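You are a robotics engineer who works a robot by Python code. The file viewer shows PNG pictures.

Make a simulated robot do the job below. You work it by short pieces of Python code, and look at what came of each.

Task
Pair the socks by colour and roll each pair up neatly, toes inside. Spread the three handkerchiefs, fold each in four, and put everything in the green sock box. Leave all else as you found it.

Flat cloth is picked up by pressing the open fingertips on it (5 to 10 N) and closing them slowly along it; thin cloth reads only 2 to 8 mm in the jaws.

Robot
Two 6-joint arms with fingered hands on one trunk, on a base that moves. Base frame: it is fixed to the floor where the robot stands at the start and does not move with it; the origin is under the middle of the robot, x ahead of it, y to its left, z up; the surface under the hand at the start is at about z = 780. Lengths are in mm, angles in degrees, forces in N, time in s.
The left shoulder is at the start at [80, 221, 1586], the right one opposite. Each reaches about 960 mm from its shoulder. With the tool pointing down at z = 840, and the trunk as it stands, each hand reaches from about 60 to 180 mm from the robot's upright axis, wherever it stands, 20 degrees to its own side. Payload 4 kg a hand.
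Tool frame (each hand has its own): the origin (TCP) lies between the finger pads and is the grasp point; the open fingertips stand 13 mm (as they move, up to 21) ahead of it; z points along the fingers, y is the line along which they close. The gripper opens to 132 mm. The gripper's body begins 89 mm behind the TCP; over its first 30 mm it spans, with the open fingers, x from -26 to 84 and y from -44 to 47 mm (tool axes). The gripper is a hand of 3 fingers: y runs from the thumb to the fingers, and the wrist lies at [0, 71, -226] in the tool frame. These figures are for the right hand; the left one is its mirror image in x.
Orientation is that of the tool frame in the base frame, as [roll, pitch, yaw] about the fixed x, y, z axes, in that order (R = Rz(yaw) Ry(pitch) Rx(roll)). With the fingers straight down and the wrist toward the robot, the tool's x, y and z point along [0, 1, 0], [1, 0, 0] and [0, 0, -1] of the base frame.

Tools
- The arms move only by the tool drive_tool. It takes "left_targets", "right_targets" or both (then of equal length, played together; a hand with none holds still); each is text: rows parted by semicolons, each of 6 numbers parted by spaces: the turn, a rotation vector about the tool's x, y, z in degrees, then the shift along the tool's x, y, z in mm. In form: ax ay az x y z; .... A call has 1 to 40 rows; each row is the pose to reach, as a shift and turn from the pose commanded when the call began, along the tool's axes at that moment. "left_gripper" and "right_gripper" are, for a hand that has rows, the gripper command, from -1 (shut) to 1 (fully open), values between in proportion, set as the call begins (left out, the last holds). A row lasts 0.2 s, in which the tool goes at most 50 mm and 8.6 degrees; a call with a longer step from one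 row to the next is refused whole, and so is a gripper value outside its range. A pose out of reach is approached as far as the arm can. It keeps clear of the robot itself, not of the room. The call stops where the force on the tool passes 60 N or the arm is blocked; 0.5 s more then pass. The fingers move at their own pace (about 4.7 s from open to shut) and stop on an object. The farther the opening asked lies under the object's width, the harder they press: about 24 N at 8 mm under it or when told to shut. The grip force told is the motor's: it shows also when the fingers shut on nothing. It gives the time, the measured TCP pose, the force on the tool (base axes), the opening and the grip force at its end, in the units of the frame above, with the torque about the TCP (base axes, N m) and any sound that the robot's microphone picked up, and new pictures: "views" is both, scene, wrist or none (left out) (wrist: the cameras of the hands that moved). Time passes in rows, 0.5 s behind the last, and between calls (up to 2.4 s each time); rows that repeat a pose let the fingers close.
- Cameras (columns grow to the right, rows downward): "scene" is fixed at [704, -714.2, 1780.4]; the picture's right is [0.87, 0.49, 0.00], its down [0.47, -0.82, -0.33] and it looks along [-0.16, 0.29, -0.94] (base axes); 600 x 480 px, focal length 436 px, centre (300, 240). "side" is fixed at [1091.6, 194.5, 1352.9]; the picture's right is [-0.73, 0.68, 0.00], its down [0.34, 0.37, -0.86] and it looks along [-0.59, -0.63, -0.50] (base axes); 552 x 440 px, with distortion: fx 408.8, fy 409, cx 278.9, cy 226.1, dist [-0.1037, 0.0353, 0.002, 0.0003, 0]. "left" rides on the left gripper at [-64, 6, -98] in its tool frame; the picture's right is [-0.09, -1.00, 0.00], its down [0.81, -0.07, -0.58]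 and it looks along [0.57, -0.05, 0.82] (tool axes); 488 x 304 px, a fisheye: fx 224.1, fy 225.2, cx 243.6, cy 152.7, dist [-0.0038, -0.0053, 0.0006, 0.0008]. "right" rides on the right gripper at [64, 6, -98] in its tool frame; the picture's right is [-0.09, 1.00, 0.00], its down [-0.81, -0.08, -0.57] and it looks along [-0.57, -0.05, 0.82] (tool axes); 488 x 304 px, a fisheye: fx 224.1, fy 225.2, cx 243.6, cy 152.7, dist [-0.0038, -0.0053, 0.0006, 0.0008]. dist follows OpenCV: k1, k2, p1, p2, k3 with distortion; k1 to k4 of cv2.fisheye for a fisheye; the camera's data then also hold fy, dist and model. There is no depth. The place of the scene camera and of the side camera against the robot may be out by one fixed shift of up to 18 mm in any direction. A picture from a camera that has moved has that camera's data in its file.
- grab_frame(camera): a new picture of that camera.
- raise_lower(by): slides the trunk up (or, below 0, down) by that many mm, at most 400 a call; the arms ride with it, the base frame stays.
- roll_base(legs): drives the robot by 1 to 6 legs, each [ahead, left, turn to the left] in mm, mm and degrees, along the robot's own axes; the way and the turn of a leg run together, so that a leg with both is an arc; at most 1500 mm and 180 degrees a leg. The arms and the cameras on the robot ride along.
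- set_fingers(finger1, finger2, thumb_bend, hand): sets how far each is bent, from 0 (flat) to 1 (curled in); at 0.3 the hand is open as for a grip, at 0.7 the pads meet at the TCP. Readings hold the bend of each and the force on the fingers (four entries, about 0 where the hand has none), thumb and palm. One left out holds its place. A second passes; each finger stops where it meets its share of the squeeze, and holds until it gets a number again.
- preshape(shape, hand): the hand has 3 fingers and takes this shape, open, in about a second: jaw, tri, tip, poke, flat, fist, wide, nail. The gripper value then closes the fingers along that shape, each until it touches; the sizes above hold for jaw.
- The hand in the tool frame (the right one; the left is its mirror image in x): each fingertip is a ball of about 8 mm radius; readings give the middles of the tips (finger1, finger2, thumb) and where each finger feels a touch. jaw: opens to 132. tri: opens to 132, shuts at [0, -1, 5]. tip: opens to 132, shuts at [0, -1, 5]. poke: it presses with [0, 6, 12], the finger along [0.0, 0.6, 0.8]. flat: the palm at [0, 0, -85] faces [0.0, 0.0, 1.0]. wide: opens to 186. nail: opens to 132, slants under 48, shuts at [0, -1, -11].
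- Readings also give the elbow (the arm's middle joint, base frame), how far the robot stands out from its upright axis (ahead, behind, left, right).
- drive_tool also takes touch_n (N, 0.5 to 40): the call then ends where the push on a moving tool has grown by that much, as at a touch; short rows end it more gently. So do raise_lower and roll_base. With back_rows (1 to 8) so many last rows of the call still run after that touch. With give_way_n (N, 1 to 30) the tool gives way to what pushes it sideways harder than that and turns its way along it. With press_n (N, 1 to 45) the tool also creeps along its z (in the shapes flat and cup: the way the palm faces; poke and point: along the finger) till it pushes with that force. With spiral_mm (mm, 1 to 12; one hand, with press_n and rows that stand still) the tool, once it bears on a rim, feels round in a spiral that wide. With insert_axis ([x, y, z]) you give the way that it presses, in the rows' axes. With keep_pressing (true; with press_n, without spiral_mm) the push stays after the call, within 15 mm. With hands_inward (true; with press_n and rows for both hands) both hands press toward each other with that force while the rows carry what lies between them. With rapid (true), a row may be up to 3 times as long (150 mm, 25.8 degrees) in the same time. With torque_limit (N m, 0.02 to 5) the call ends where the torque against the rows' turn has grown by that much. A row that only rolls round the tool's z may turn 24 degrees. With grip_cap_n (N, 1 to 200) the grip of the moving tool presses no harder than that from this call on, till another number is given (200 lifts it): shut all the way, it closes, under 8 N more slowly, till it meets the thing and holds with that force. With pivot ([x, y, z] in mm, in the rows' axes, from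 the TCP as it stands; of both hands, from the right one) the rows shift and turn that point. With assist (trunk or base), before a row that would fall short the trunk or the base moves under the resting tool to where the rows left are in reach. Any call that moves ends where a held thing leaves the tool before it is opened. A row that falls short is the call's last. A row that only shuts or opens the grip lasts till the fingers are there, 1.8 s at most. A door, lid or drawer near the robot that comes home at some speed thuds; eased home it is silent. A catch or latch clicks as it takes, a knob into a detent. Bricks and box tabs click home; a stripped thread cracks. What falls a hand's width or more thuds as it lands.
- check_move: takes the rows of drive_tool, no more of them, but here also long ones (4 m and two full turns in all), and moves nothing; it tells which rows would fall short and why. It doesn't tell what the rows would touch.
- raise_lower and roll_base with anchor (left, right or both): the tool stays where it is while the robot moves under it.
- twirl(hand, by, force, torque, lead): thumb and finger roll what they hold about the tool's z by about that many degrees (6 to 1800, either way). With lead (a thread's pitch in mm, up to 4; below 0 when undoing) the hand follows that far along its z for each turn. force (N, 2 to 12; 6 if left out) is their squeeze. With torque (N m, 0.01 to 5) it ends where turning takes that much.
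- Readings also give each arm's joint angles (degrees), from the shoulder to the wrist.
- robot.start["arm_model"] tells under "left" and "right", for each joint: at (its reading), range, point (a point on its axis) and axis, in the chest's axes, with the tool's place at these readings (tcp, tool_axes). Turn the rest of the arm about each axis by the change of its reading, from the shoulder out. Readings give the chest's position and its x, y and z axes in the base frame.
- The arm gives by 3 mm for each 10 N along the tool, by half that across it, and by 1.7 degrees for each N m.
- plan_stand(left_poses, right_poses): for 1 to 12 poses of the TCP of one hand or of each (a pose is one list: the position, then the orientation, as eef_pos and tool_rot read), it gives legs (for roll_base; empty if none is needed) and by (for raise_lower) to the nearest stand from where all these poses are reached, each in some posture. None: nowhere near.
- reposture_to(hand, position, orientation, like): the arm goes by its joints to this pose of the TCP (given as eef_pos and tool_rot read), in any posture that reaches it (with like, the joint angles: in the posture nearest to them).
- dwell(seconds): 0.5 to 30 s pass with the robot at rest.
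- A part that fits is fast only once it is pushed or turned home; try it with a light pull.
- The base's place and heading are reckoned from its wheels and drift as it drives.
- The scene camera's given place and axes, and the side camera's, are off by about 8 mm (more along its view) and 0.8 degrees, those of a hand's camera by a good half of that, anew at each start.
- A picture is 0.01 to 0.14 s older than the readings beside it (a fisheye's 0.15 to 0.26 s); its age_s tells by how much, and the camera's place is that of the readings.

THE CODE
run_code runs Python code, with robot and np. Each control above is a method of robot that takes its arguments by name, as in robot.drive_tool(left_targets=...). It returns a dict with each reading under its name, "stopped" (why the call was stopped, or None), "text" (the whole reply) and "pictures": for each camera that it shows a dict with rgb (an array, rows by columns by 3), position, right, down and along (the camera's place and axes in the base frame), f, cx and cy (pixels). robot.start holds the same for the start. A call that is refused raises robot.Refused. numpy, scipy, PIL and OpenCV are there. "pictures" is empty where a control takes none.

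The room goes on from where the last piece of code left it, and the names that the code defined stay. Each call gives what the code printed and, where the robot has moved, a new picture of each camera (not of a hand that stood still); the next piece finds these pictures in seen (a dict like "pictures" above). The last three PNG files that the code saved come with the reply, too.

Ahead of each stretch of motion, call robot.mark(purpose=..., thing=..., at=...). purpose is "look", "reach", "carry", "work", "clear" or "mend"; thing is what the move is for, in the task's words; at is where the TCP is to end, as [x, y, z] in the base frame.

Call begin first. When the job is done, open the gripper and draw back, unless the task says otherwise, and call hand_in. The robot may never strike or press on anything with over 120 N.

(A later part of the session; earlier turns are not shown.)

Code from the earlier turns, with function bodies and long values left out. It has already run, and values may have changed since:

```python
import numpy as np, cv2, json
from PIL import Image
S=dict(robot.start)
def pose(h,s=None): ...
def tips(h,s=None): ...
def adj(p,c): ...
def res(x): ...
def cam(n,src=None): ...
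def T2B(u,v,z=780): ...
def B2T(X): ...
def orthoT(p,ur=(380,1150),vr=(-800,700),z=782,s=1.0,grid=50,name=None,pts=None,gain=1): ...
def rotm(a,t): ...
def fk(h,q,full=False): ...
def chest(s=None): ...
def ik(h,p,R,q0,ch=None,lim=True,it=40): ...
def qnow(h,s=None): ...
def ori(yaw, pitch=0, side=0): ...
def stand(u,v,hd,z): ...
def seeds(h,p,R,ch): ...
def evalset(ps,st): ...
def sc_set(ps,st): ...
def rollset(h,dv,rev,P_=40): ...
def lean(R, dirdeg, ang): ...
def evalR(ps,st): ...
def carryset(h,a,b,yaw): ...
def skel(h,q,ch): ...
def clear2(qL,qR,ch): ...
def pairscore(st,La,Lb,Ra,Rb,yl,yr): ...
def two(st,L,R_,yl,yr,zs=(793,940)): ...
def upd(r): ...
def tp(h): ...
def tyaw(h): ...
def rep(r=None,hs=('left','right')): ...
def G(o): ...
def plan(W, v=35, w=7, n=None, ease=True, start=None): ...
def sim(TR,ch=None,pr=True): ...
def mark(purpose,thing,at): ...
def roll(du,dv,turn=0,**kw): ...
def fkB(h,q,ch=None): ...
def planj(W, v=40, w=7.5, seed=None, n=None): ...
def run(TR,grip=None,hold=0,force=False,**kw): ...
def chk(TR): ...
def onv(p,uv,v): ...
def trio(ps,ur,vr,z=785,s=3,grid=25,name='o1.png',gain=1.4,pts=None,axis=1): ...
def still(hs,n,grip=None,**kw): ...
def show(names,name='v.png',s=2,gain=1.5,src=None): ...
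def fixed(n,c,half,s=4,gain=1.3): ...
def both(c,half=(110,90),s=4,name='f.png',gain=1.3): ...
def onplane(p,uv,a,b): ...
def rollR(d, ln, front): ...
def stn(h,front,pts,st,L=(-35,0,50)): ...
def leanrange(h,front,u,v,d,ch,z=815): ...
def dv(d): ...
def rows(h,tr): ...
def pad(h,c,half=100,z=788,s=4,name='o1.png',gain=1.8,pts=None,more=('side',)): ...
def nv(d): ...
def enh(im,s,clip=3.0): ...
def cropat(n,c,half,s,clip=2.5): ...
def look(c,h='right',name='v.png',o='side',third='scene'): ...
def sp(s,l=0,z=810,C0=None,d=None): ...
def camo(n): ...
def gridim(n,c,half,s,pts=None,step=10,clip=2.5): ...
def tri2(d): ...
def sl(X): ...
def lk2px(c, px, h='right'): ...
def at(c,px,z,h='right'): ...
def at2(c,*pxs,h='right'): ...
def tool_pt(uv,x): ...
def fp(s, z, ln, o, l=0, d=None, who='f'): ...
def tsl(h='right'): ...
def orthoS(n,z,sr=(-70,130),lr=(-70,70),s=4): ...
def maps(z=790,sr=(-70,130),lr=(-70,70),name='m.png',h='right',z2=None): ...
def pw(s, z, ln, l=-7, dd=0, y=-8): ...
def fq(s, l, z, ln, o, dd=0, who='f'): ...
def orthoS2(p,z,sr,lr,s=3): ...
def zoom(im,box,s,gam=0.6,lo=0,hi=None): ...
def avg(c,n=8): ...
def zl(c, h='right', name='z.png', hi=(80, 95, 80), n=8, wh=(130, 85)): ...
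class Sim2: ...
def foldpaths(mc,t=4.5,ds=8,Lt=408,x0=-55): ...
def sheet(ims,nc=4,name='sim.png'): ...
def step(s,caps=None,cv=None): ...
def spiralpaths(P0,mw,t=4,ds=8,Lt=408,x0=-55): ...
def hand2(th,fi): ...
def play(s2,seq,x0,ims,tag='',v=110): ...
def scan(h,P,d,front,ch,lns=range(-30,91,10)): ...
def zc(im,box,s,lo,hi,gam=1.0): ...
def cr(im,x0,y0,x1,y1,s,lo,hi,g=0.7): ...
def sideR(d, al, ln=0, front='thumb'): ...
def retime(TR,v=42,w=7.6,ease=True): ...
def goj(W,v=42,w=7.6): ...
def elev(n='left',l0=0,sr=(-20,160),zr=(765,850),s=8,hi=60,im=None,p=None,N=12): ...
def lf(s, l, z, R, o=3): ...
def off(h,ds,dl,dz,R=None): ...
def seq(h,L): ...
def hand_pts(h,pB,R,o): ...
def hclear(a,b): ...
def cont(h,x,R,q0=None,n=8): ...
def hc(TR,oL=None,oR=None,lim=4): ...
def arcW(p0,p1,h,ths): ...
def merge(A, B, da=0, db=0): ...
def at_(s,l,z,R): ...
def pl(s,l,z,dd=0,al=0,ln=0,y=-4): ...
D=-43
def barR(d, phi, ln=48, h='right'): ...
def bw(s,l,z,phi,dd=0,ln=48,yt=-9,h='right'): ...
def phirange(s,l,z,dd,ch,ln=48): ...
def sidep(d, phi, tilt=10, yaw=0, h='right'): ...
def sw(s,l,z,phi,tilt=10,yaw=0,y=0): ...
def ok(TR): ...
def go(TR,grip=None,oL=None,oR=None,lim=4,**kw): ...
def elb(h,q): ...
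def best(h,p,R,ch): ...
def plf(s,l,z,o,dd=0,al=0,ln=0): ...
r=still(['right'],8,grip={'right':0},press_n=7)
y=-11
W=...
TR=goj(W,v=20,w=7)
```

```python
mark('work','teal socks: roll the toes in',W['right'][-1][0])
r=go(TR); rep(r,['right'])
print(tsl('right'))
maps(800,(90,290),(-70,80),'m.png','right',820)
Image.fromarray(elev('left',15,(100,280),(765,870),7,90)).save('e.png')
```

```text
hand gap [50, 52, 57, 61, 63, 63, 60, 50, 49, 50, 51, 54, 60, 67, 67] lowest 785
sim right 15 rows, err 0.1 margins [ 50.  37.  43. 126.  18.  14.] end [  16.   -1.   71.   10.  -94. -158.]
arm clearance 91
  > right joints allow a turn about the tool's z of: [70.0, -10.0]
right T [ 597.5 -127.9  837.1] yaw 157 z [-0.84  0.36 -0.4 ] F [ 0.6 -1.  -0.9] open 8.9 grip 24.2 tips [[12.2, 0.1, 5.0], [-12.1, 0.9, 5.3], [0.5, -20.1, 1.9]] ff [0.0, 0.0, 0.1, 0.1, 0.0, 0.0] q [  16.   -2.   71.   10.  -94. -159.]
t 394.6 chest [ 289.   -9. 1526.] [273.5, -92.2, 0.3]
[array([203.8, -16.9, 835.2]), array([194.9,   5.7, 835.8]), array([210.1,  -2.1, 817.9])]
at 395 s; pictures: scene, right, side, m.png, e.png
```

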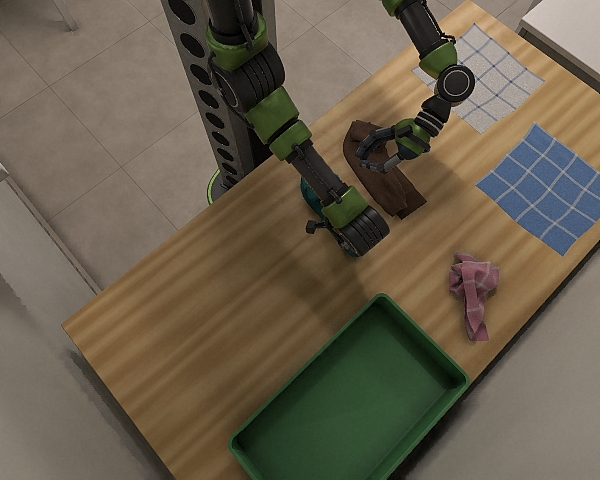

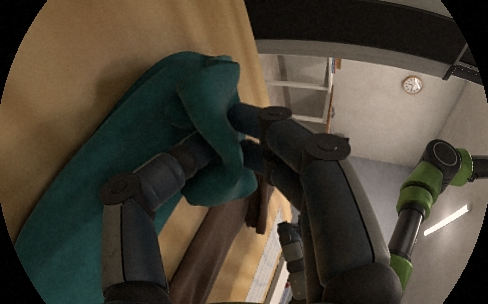

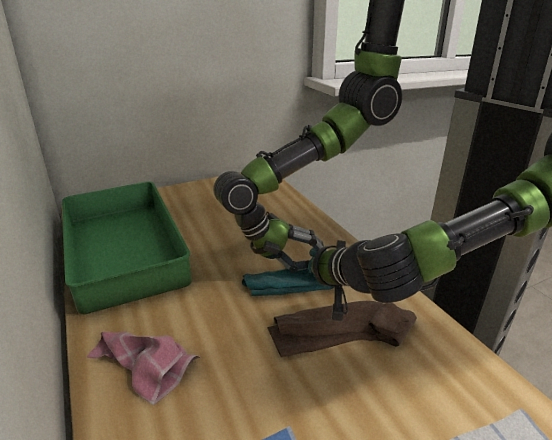

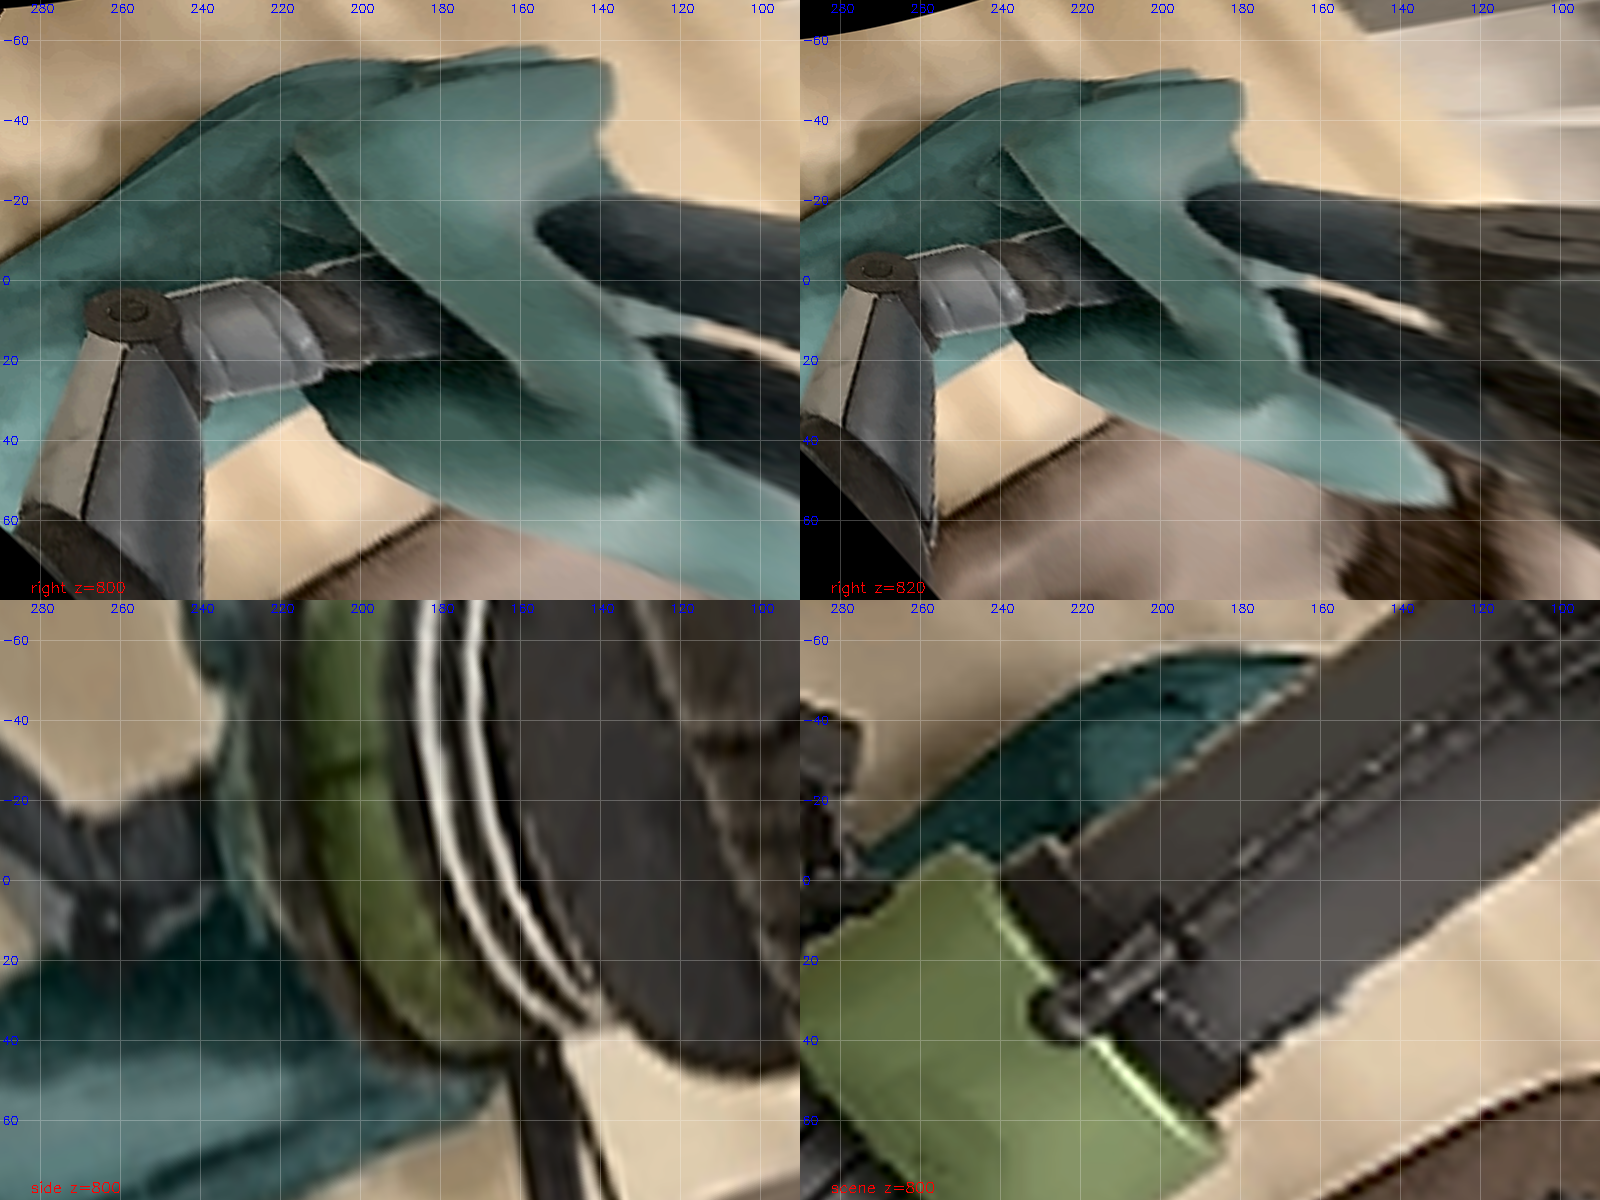

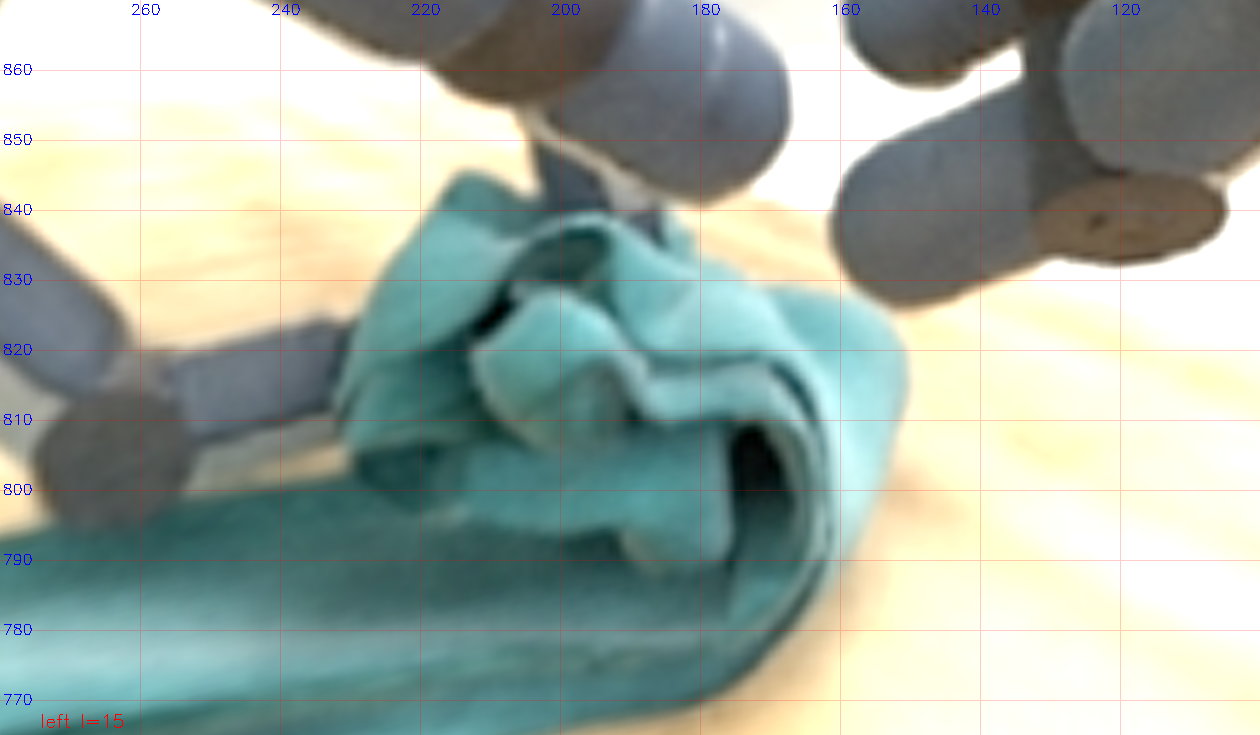

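```python
W={'right':[pw(205,816,54,-3,20,y)]}
mark('work','teal socks: set the core down',W['right'][-1][0])
r=go(plan(W,v=10,w=5)); rep(r,['right']); print(tsl('right'))
e1=elev('left',15,(120,280),(765,860),4,90)
# new frame along the leg
C=np.array(sp(205,-3,0)[:2])-205*dv(D+20); D=D+20; print(C,D)
W={'right':[off('right',2,0,3),off('right',16,0,6),off('right',36,0,12)]}
mark('clear','teal socks',W['right'][-1][0])
TR=plan(W,v=7,w=5)
r=go(TR,grip={'right':24},oR=24); rep(r,['right']); print(tsl('right'))
maps(800,(110,310),(-75,75),'m.png','right',820)
Image.fromarray(elev('left',25,(120,290),(765,865),7,90)).save('e.png')
Image.fromarray(e1).save('e1.png')
```

```text
hand gap [68, 68, 67, 67, 67] lowest 798
sim right 5 rows, err 0.1 margins [ 91.  58.  65. 154.  22.  14.] end [  14.   -8.   82.    6.  -86. -155.]
arm clearance 112
  > right joints allow a turn about the tool's z of: [70.0, -10.0]
right T [ 595.7 -126.3  828. ] yaw 158 z [-0.75  0.32 -0.59] F [ 0.5 -0.7 -1.2] open 8.9 grip 24.3 tips [[12.2, 0.1, 5.0], [-11.3, 0.5, 3.9], [0.5, -20.1, 1.9]] ff [0.1, 0.0, 0.0, 0.0, 0.1, 0.0] q [  14.   -9.   83.    6.  -86. -155.]
t 396.0 chest [ 288.   -9. 1526.] [273.5, -92.2, 0.3]
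[array([202. , -16.7, 825.1]), array([194.5,   5.6, 826.2]), array([ 2.114e+02, -7.000e-01,  8.106e+02])]
[410.09572438 -47.9005157 ] -23
hand gap [67, 67, 67, 68, 69, 70, 72, 72] lowest 800
sim right 8 rows, err 0.1 margins [ 91.  58.  65. 158.  26.  14.] end [  16.   -4.   80.    6.  -89. -158.]
arm clearance 114
  > right joints allow a turn about the tool's z of: [60.0, -10.0]
right T [ 628.7 -140.8  839.5] yaw 158 z [-0.75  0.32 -0.58] F [-0.4 -1.  -1.6] open 24.1 grip 0.1 tips [[12.0, 20.3, 4.4], [-12.4, 20.1, 5.5], [0.9, -21.5, 5.0]] ff [0.1, 0.1, 0.0, 0.0, 0.1, 0.1] q [  16.   -5.   81.    6.  -89. -158.]
t 397.9 chest [ 289.   -9. 1526.] [273.5, -92.2, 0.3]
[array([222.1, -12.2, 853.3]), array([221.3,  12.2, 852.7]), array([ 2.460e+02, -8.000e-01,  8.191e+02])]
at 398 s; pictures: scene, right, side, m.png, e.png, e1.png
```

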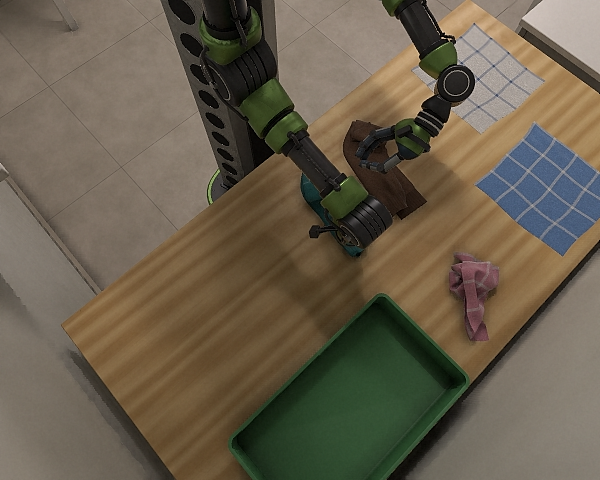

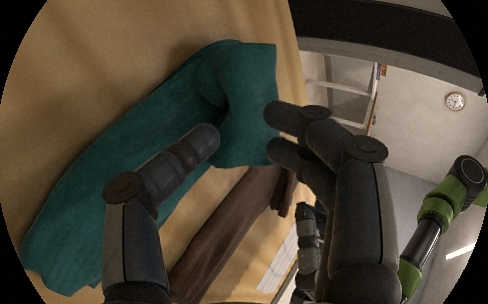

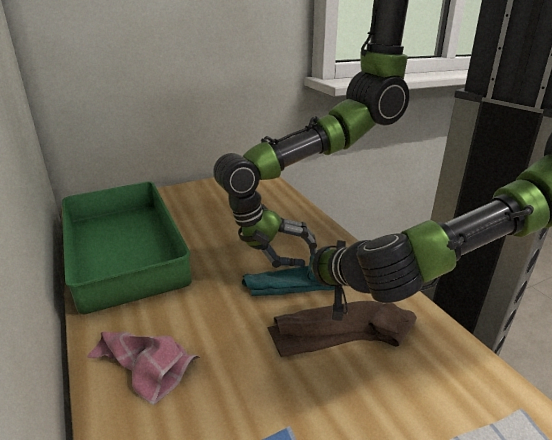

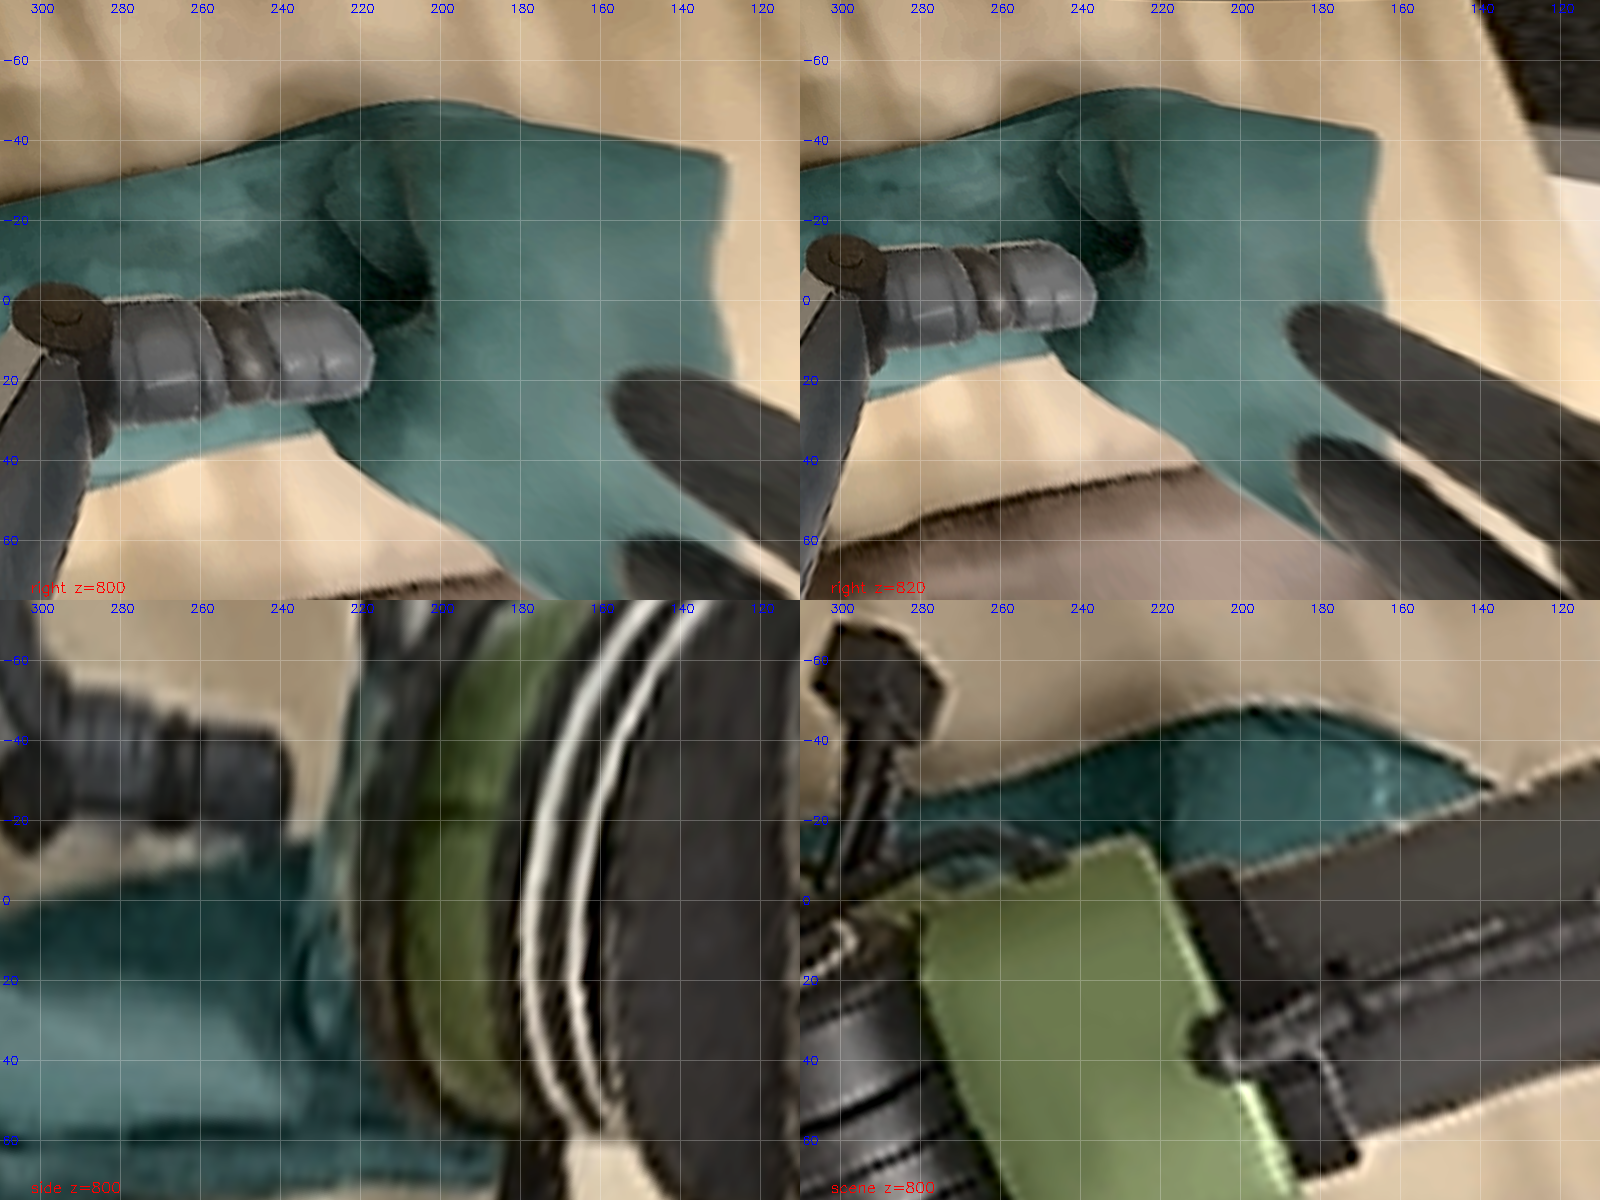

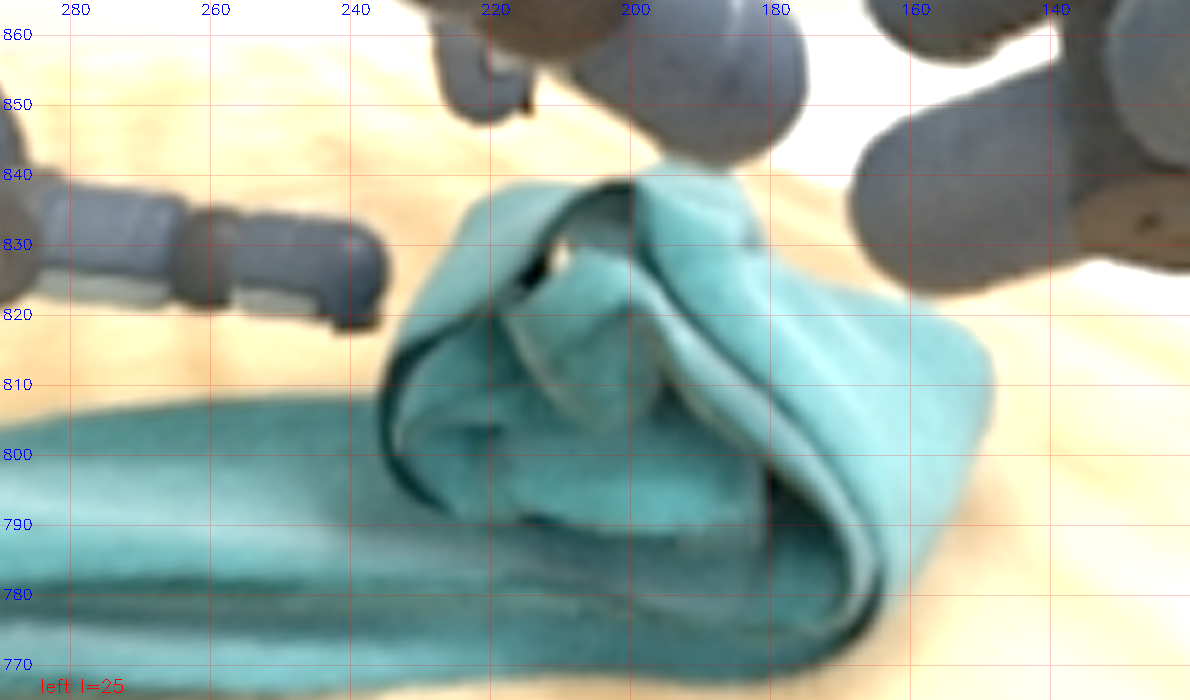

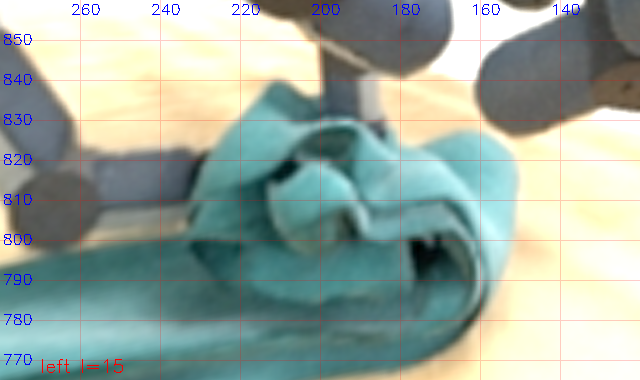

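```python
def tc(s,l,z,ln,dd=0): return (sp(s,l,z),rollR(D+dd,ln,'thumb'))
W={'right':[tc(224,0,853,30),tc(202,1,852,8),tc(190,2,834,-6)]}
TR=goj(W,v=14,w=6)
print(len(TR['right']))
mark('reach','teal socks: astride the core',W['right'][-1][0])
r=go(TR,grip={'right':92},oR=92); rep(r,['right']); print(tsl('right'))
maps(790,(120,370),(-70,90),'m.png','right',820)
Image.fromarray(elev('left',35,(110,290),(765,865),7,90)).save('e.png')
```

```text
right path box [ 586. -141.  834.] [ 629. -118.  853.]
12
hand gap [69, 68, 66, 64, 64, 68, 70, 71, 67, 68, 71, 72] lowest 785
sim right 12 rows, err 0.3 margins [ 67.  32.  36. 115.  27.  14.] end [-40. -34. 106. -49. -70. -83.]
arm clearance 99
  > right joints allow a turn about the tool's z of: [100.0, -40.0]
right T [ 585.9 -120.6  834. ] yaw 157 z [ 0.1  -0.05 -0.99] F [-0.9  0.5 -0.2] open 92.1 grip 0.1 tips [[12.5, 54.8, 4.6], [-12.2, 52.4, 5.0], [0.4, -55.1, 3.8]] ff [0.0, 0.0, 0.1, 0.1, 0.0, 0.1] q [-42. -34. 106. -49. -72. -82.]
t 401.0 chest [ 288.   -9. 1526.] [273.5, -92.2, 0.3]
[array([136.2, -10.6, 823.5]), array([138.7,  14.1, 823.2]), array([245.4,   1.1, 836.3])]
at 401 s; pictures: scene, right, side, m.png, e.png
```

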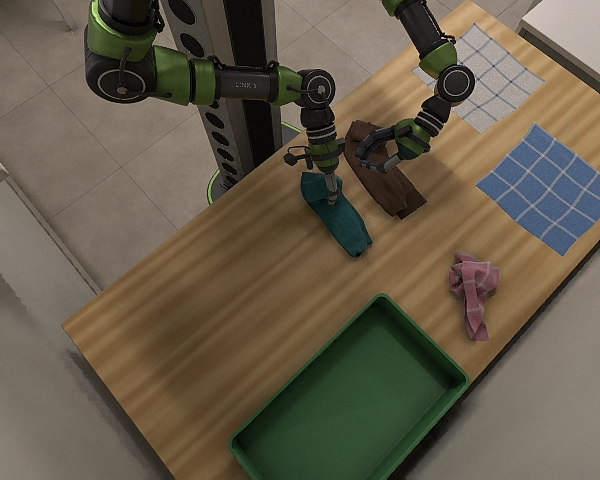

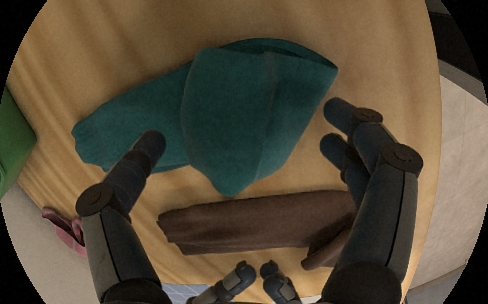

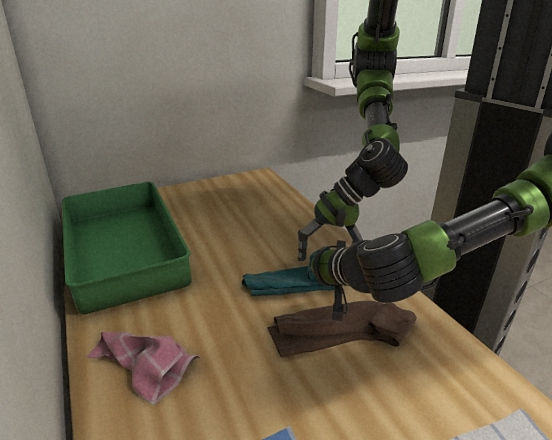

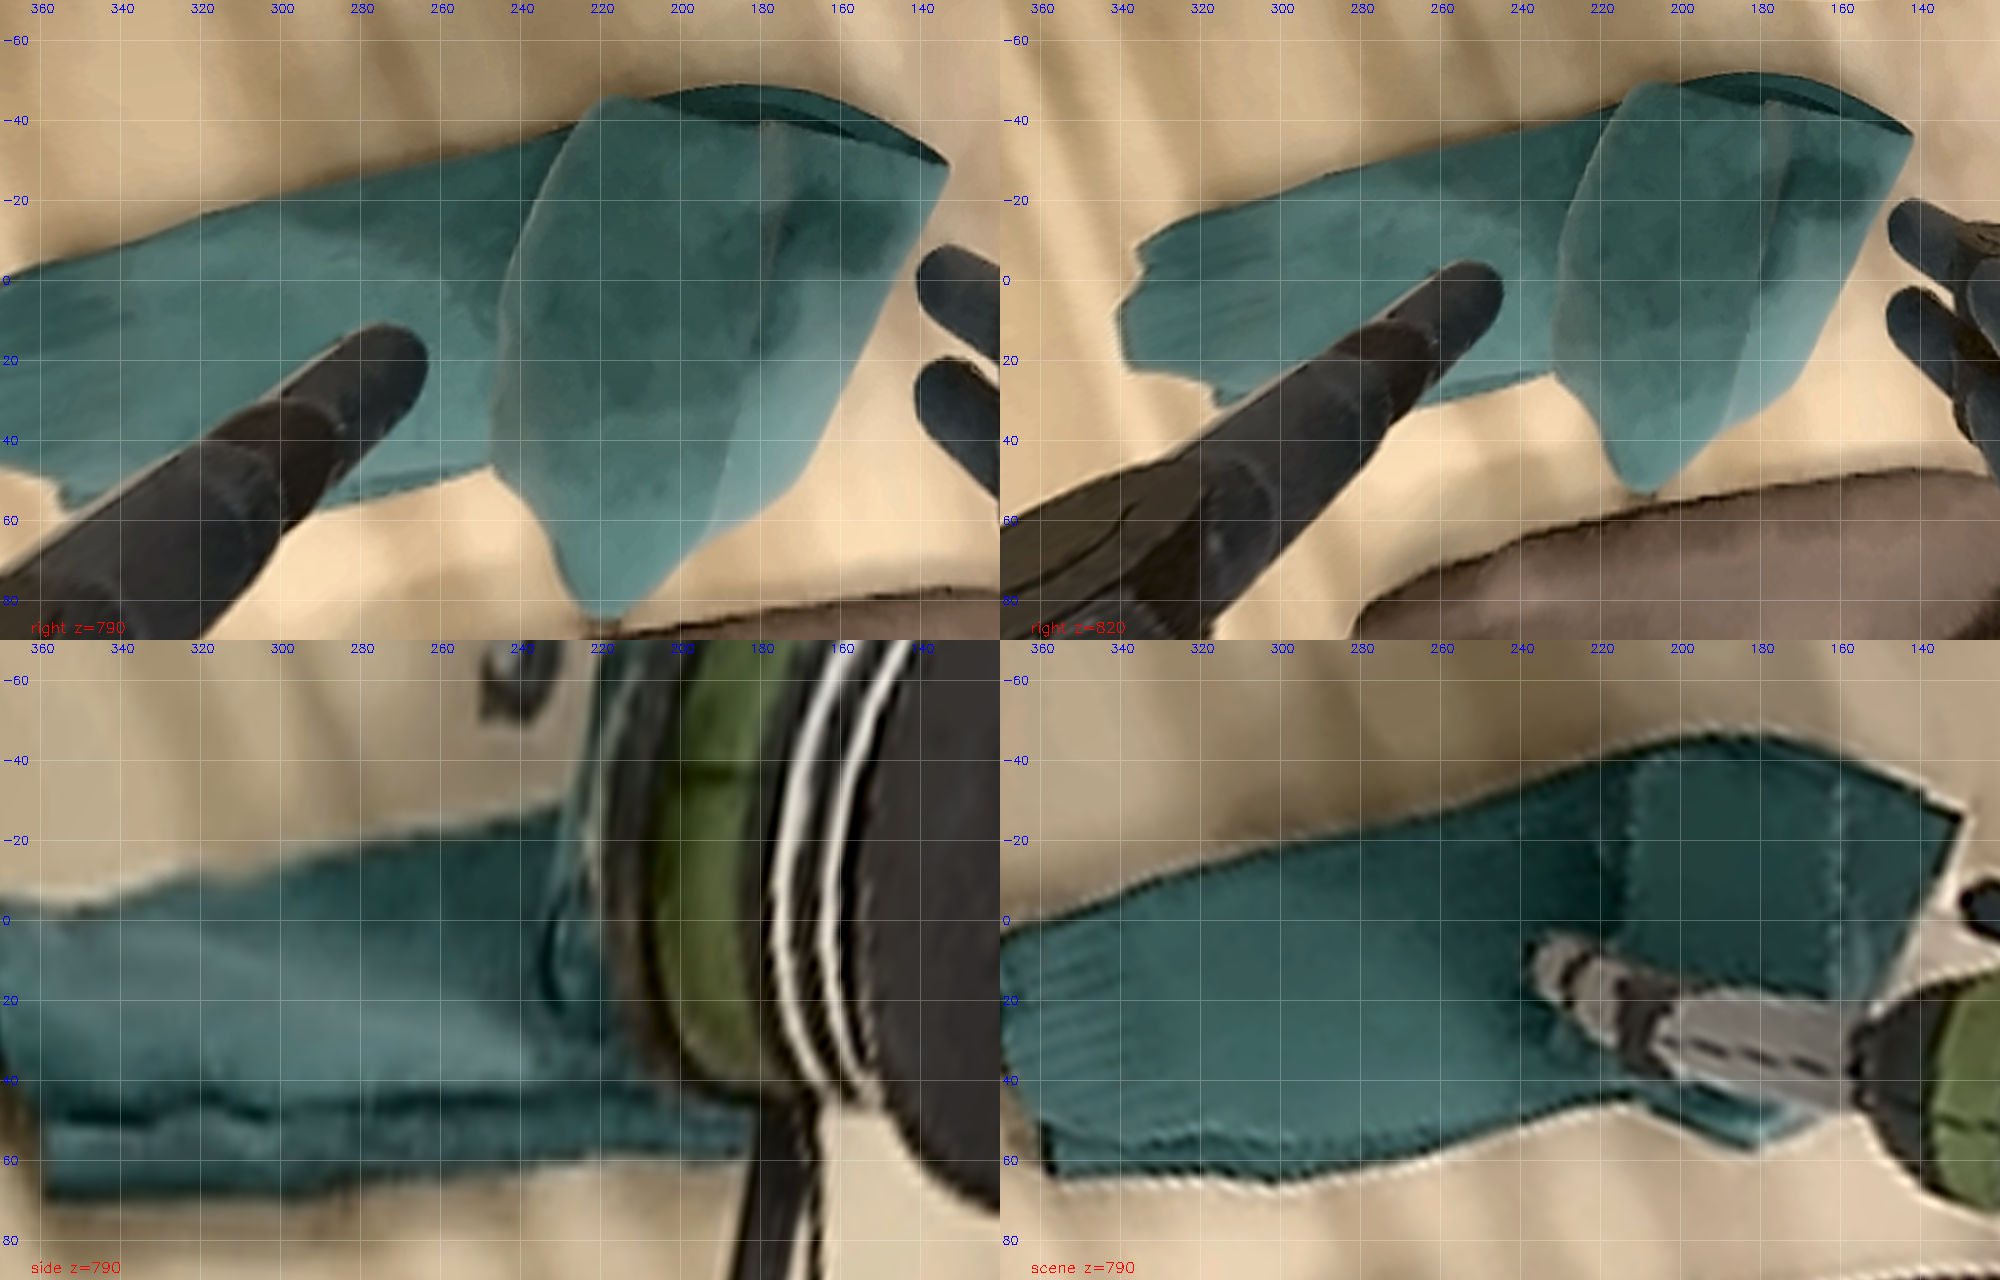

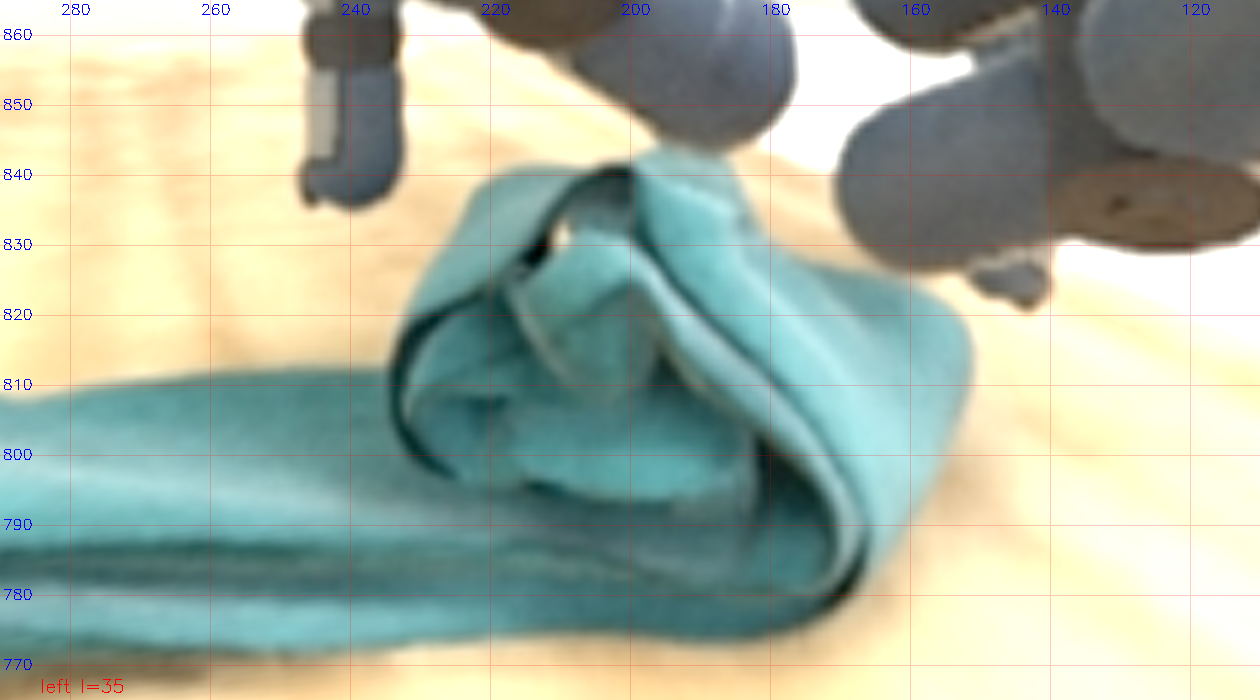

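```python
W={'right':[fq(140,12,815,-6,92,-16),fq(142,14,791.5,-6,92,-18)]}
mark('reach','teal socks: take the core',W['right'][-1][0])
r=go(plan(W,v=16,w=6)); rep(r,['right']); print(tsl('right'))
e1=elev('left',35,(110,290),(765,865),4,90)
d=np.radians(-18)
W={'right':[off('right',-24*np.cos(d),-24*np.sin(d),-2)]}
mark('work','teal socks: tuck the core tight',W['right'][-1][0])
TR=plan(W,n=15,ease=False)
r=go(TR,grip={'right':0},hold=3); rep(r,['right']); print(tsl('right'))
maps(790,(100,350),(-70,90),'m.png','right',820)
Image.fromarray(elev('left',35,(110,290),(765,865),7,90)).save('e.png')
Image.fromarray(e1).save('e1.png')
```

```text
hand gap [70, 67, 62, 57, 55, 54] lowest 782
sim right 6 rows, err 0.3 margins [ 66.  33.  42. 115.  33.  90.] end [-39. -28.  97. -46. -80. -70.]
arm clearance 104
  > right joints allow a turn about the tool's z of: [270.0, -60.0]
right T [ 586.5 -125.   802. ] yaw 139 z [ 0.08 -0.07 -0.99] F [-0.1  0.8  0.3] open 92.1 grip 0.0 tips [[12.5, 54.8, 4.6], [-12.2, 52.4, 5.0], [0.4, -55.1, 3.8]] ff [0.1, 0.1, 0.1, 0.0, 0.0, 0.1] q [-40. -28.  97. -46. -81. -70.]
t 403.0 chest [ 288.   -9. 1526.] [273.5, -92.2, 0.3]
[array([137.2,   2.5, 791.6]), array([147.1,  25.2, 791.4]), array([244.9, -19.3, 804.1])]
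hand gap [53, 53, 54, 53, 53, 53, 53, 53, 53, 53, 53, 53, 53, 53, 53] lowest 780
sim right 15 rows, err 0.0 margins [ 59.  38.  50. 118.  29. 102.] end [-48. -27.  96. -44. -86. -65.]
arm clearance 99
  > right joints allow a turn about the tool's z of: [260.0, -70.0]
right T [ 569.  -109.1  800. ] yaw 139 z [ 0.08 -0.07 -0.99] F [-0.   0.5  0.7] open 0.0 grip 23.9 tips [[11.6, 5.6, 6.0], [-11.4, 7.6, 6.4], [0.1, -15.0, 4.5]] ff [0.1, 0.0, 0.1, 0.1, 0.1, 0.0] q [-48. -27.  96. -44. -86. -64.]
t 408.2 chest [ 288.   -9. 1526.] [273.5, -92.2, 0.3]
[array([162. ,  -3.8, 793.5]), array([167.1,  18.7, 792.8]), array([184.8,   1. , 797.1])]
at 409 s; pictures: scene, right, side, m.png, e.png, e1.png
```

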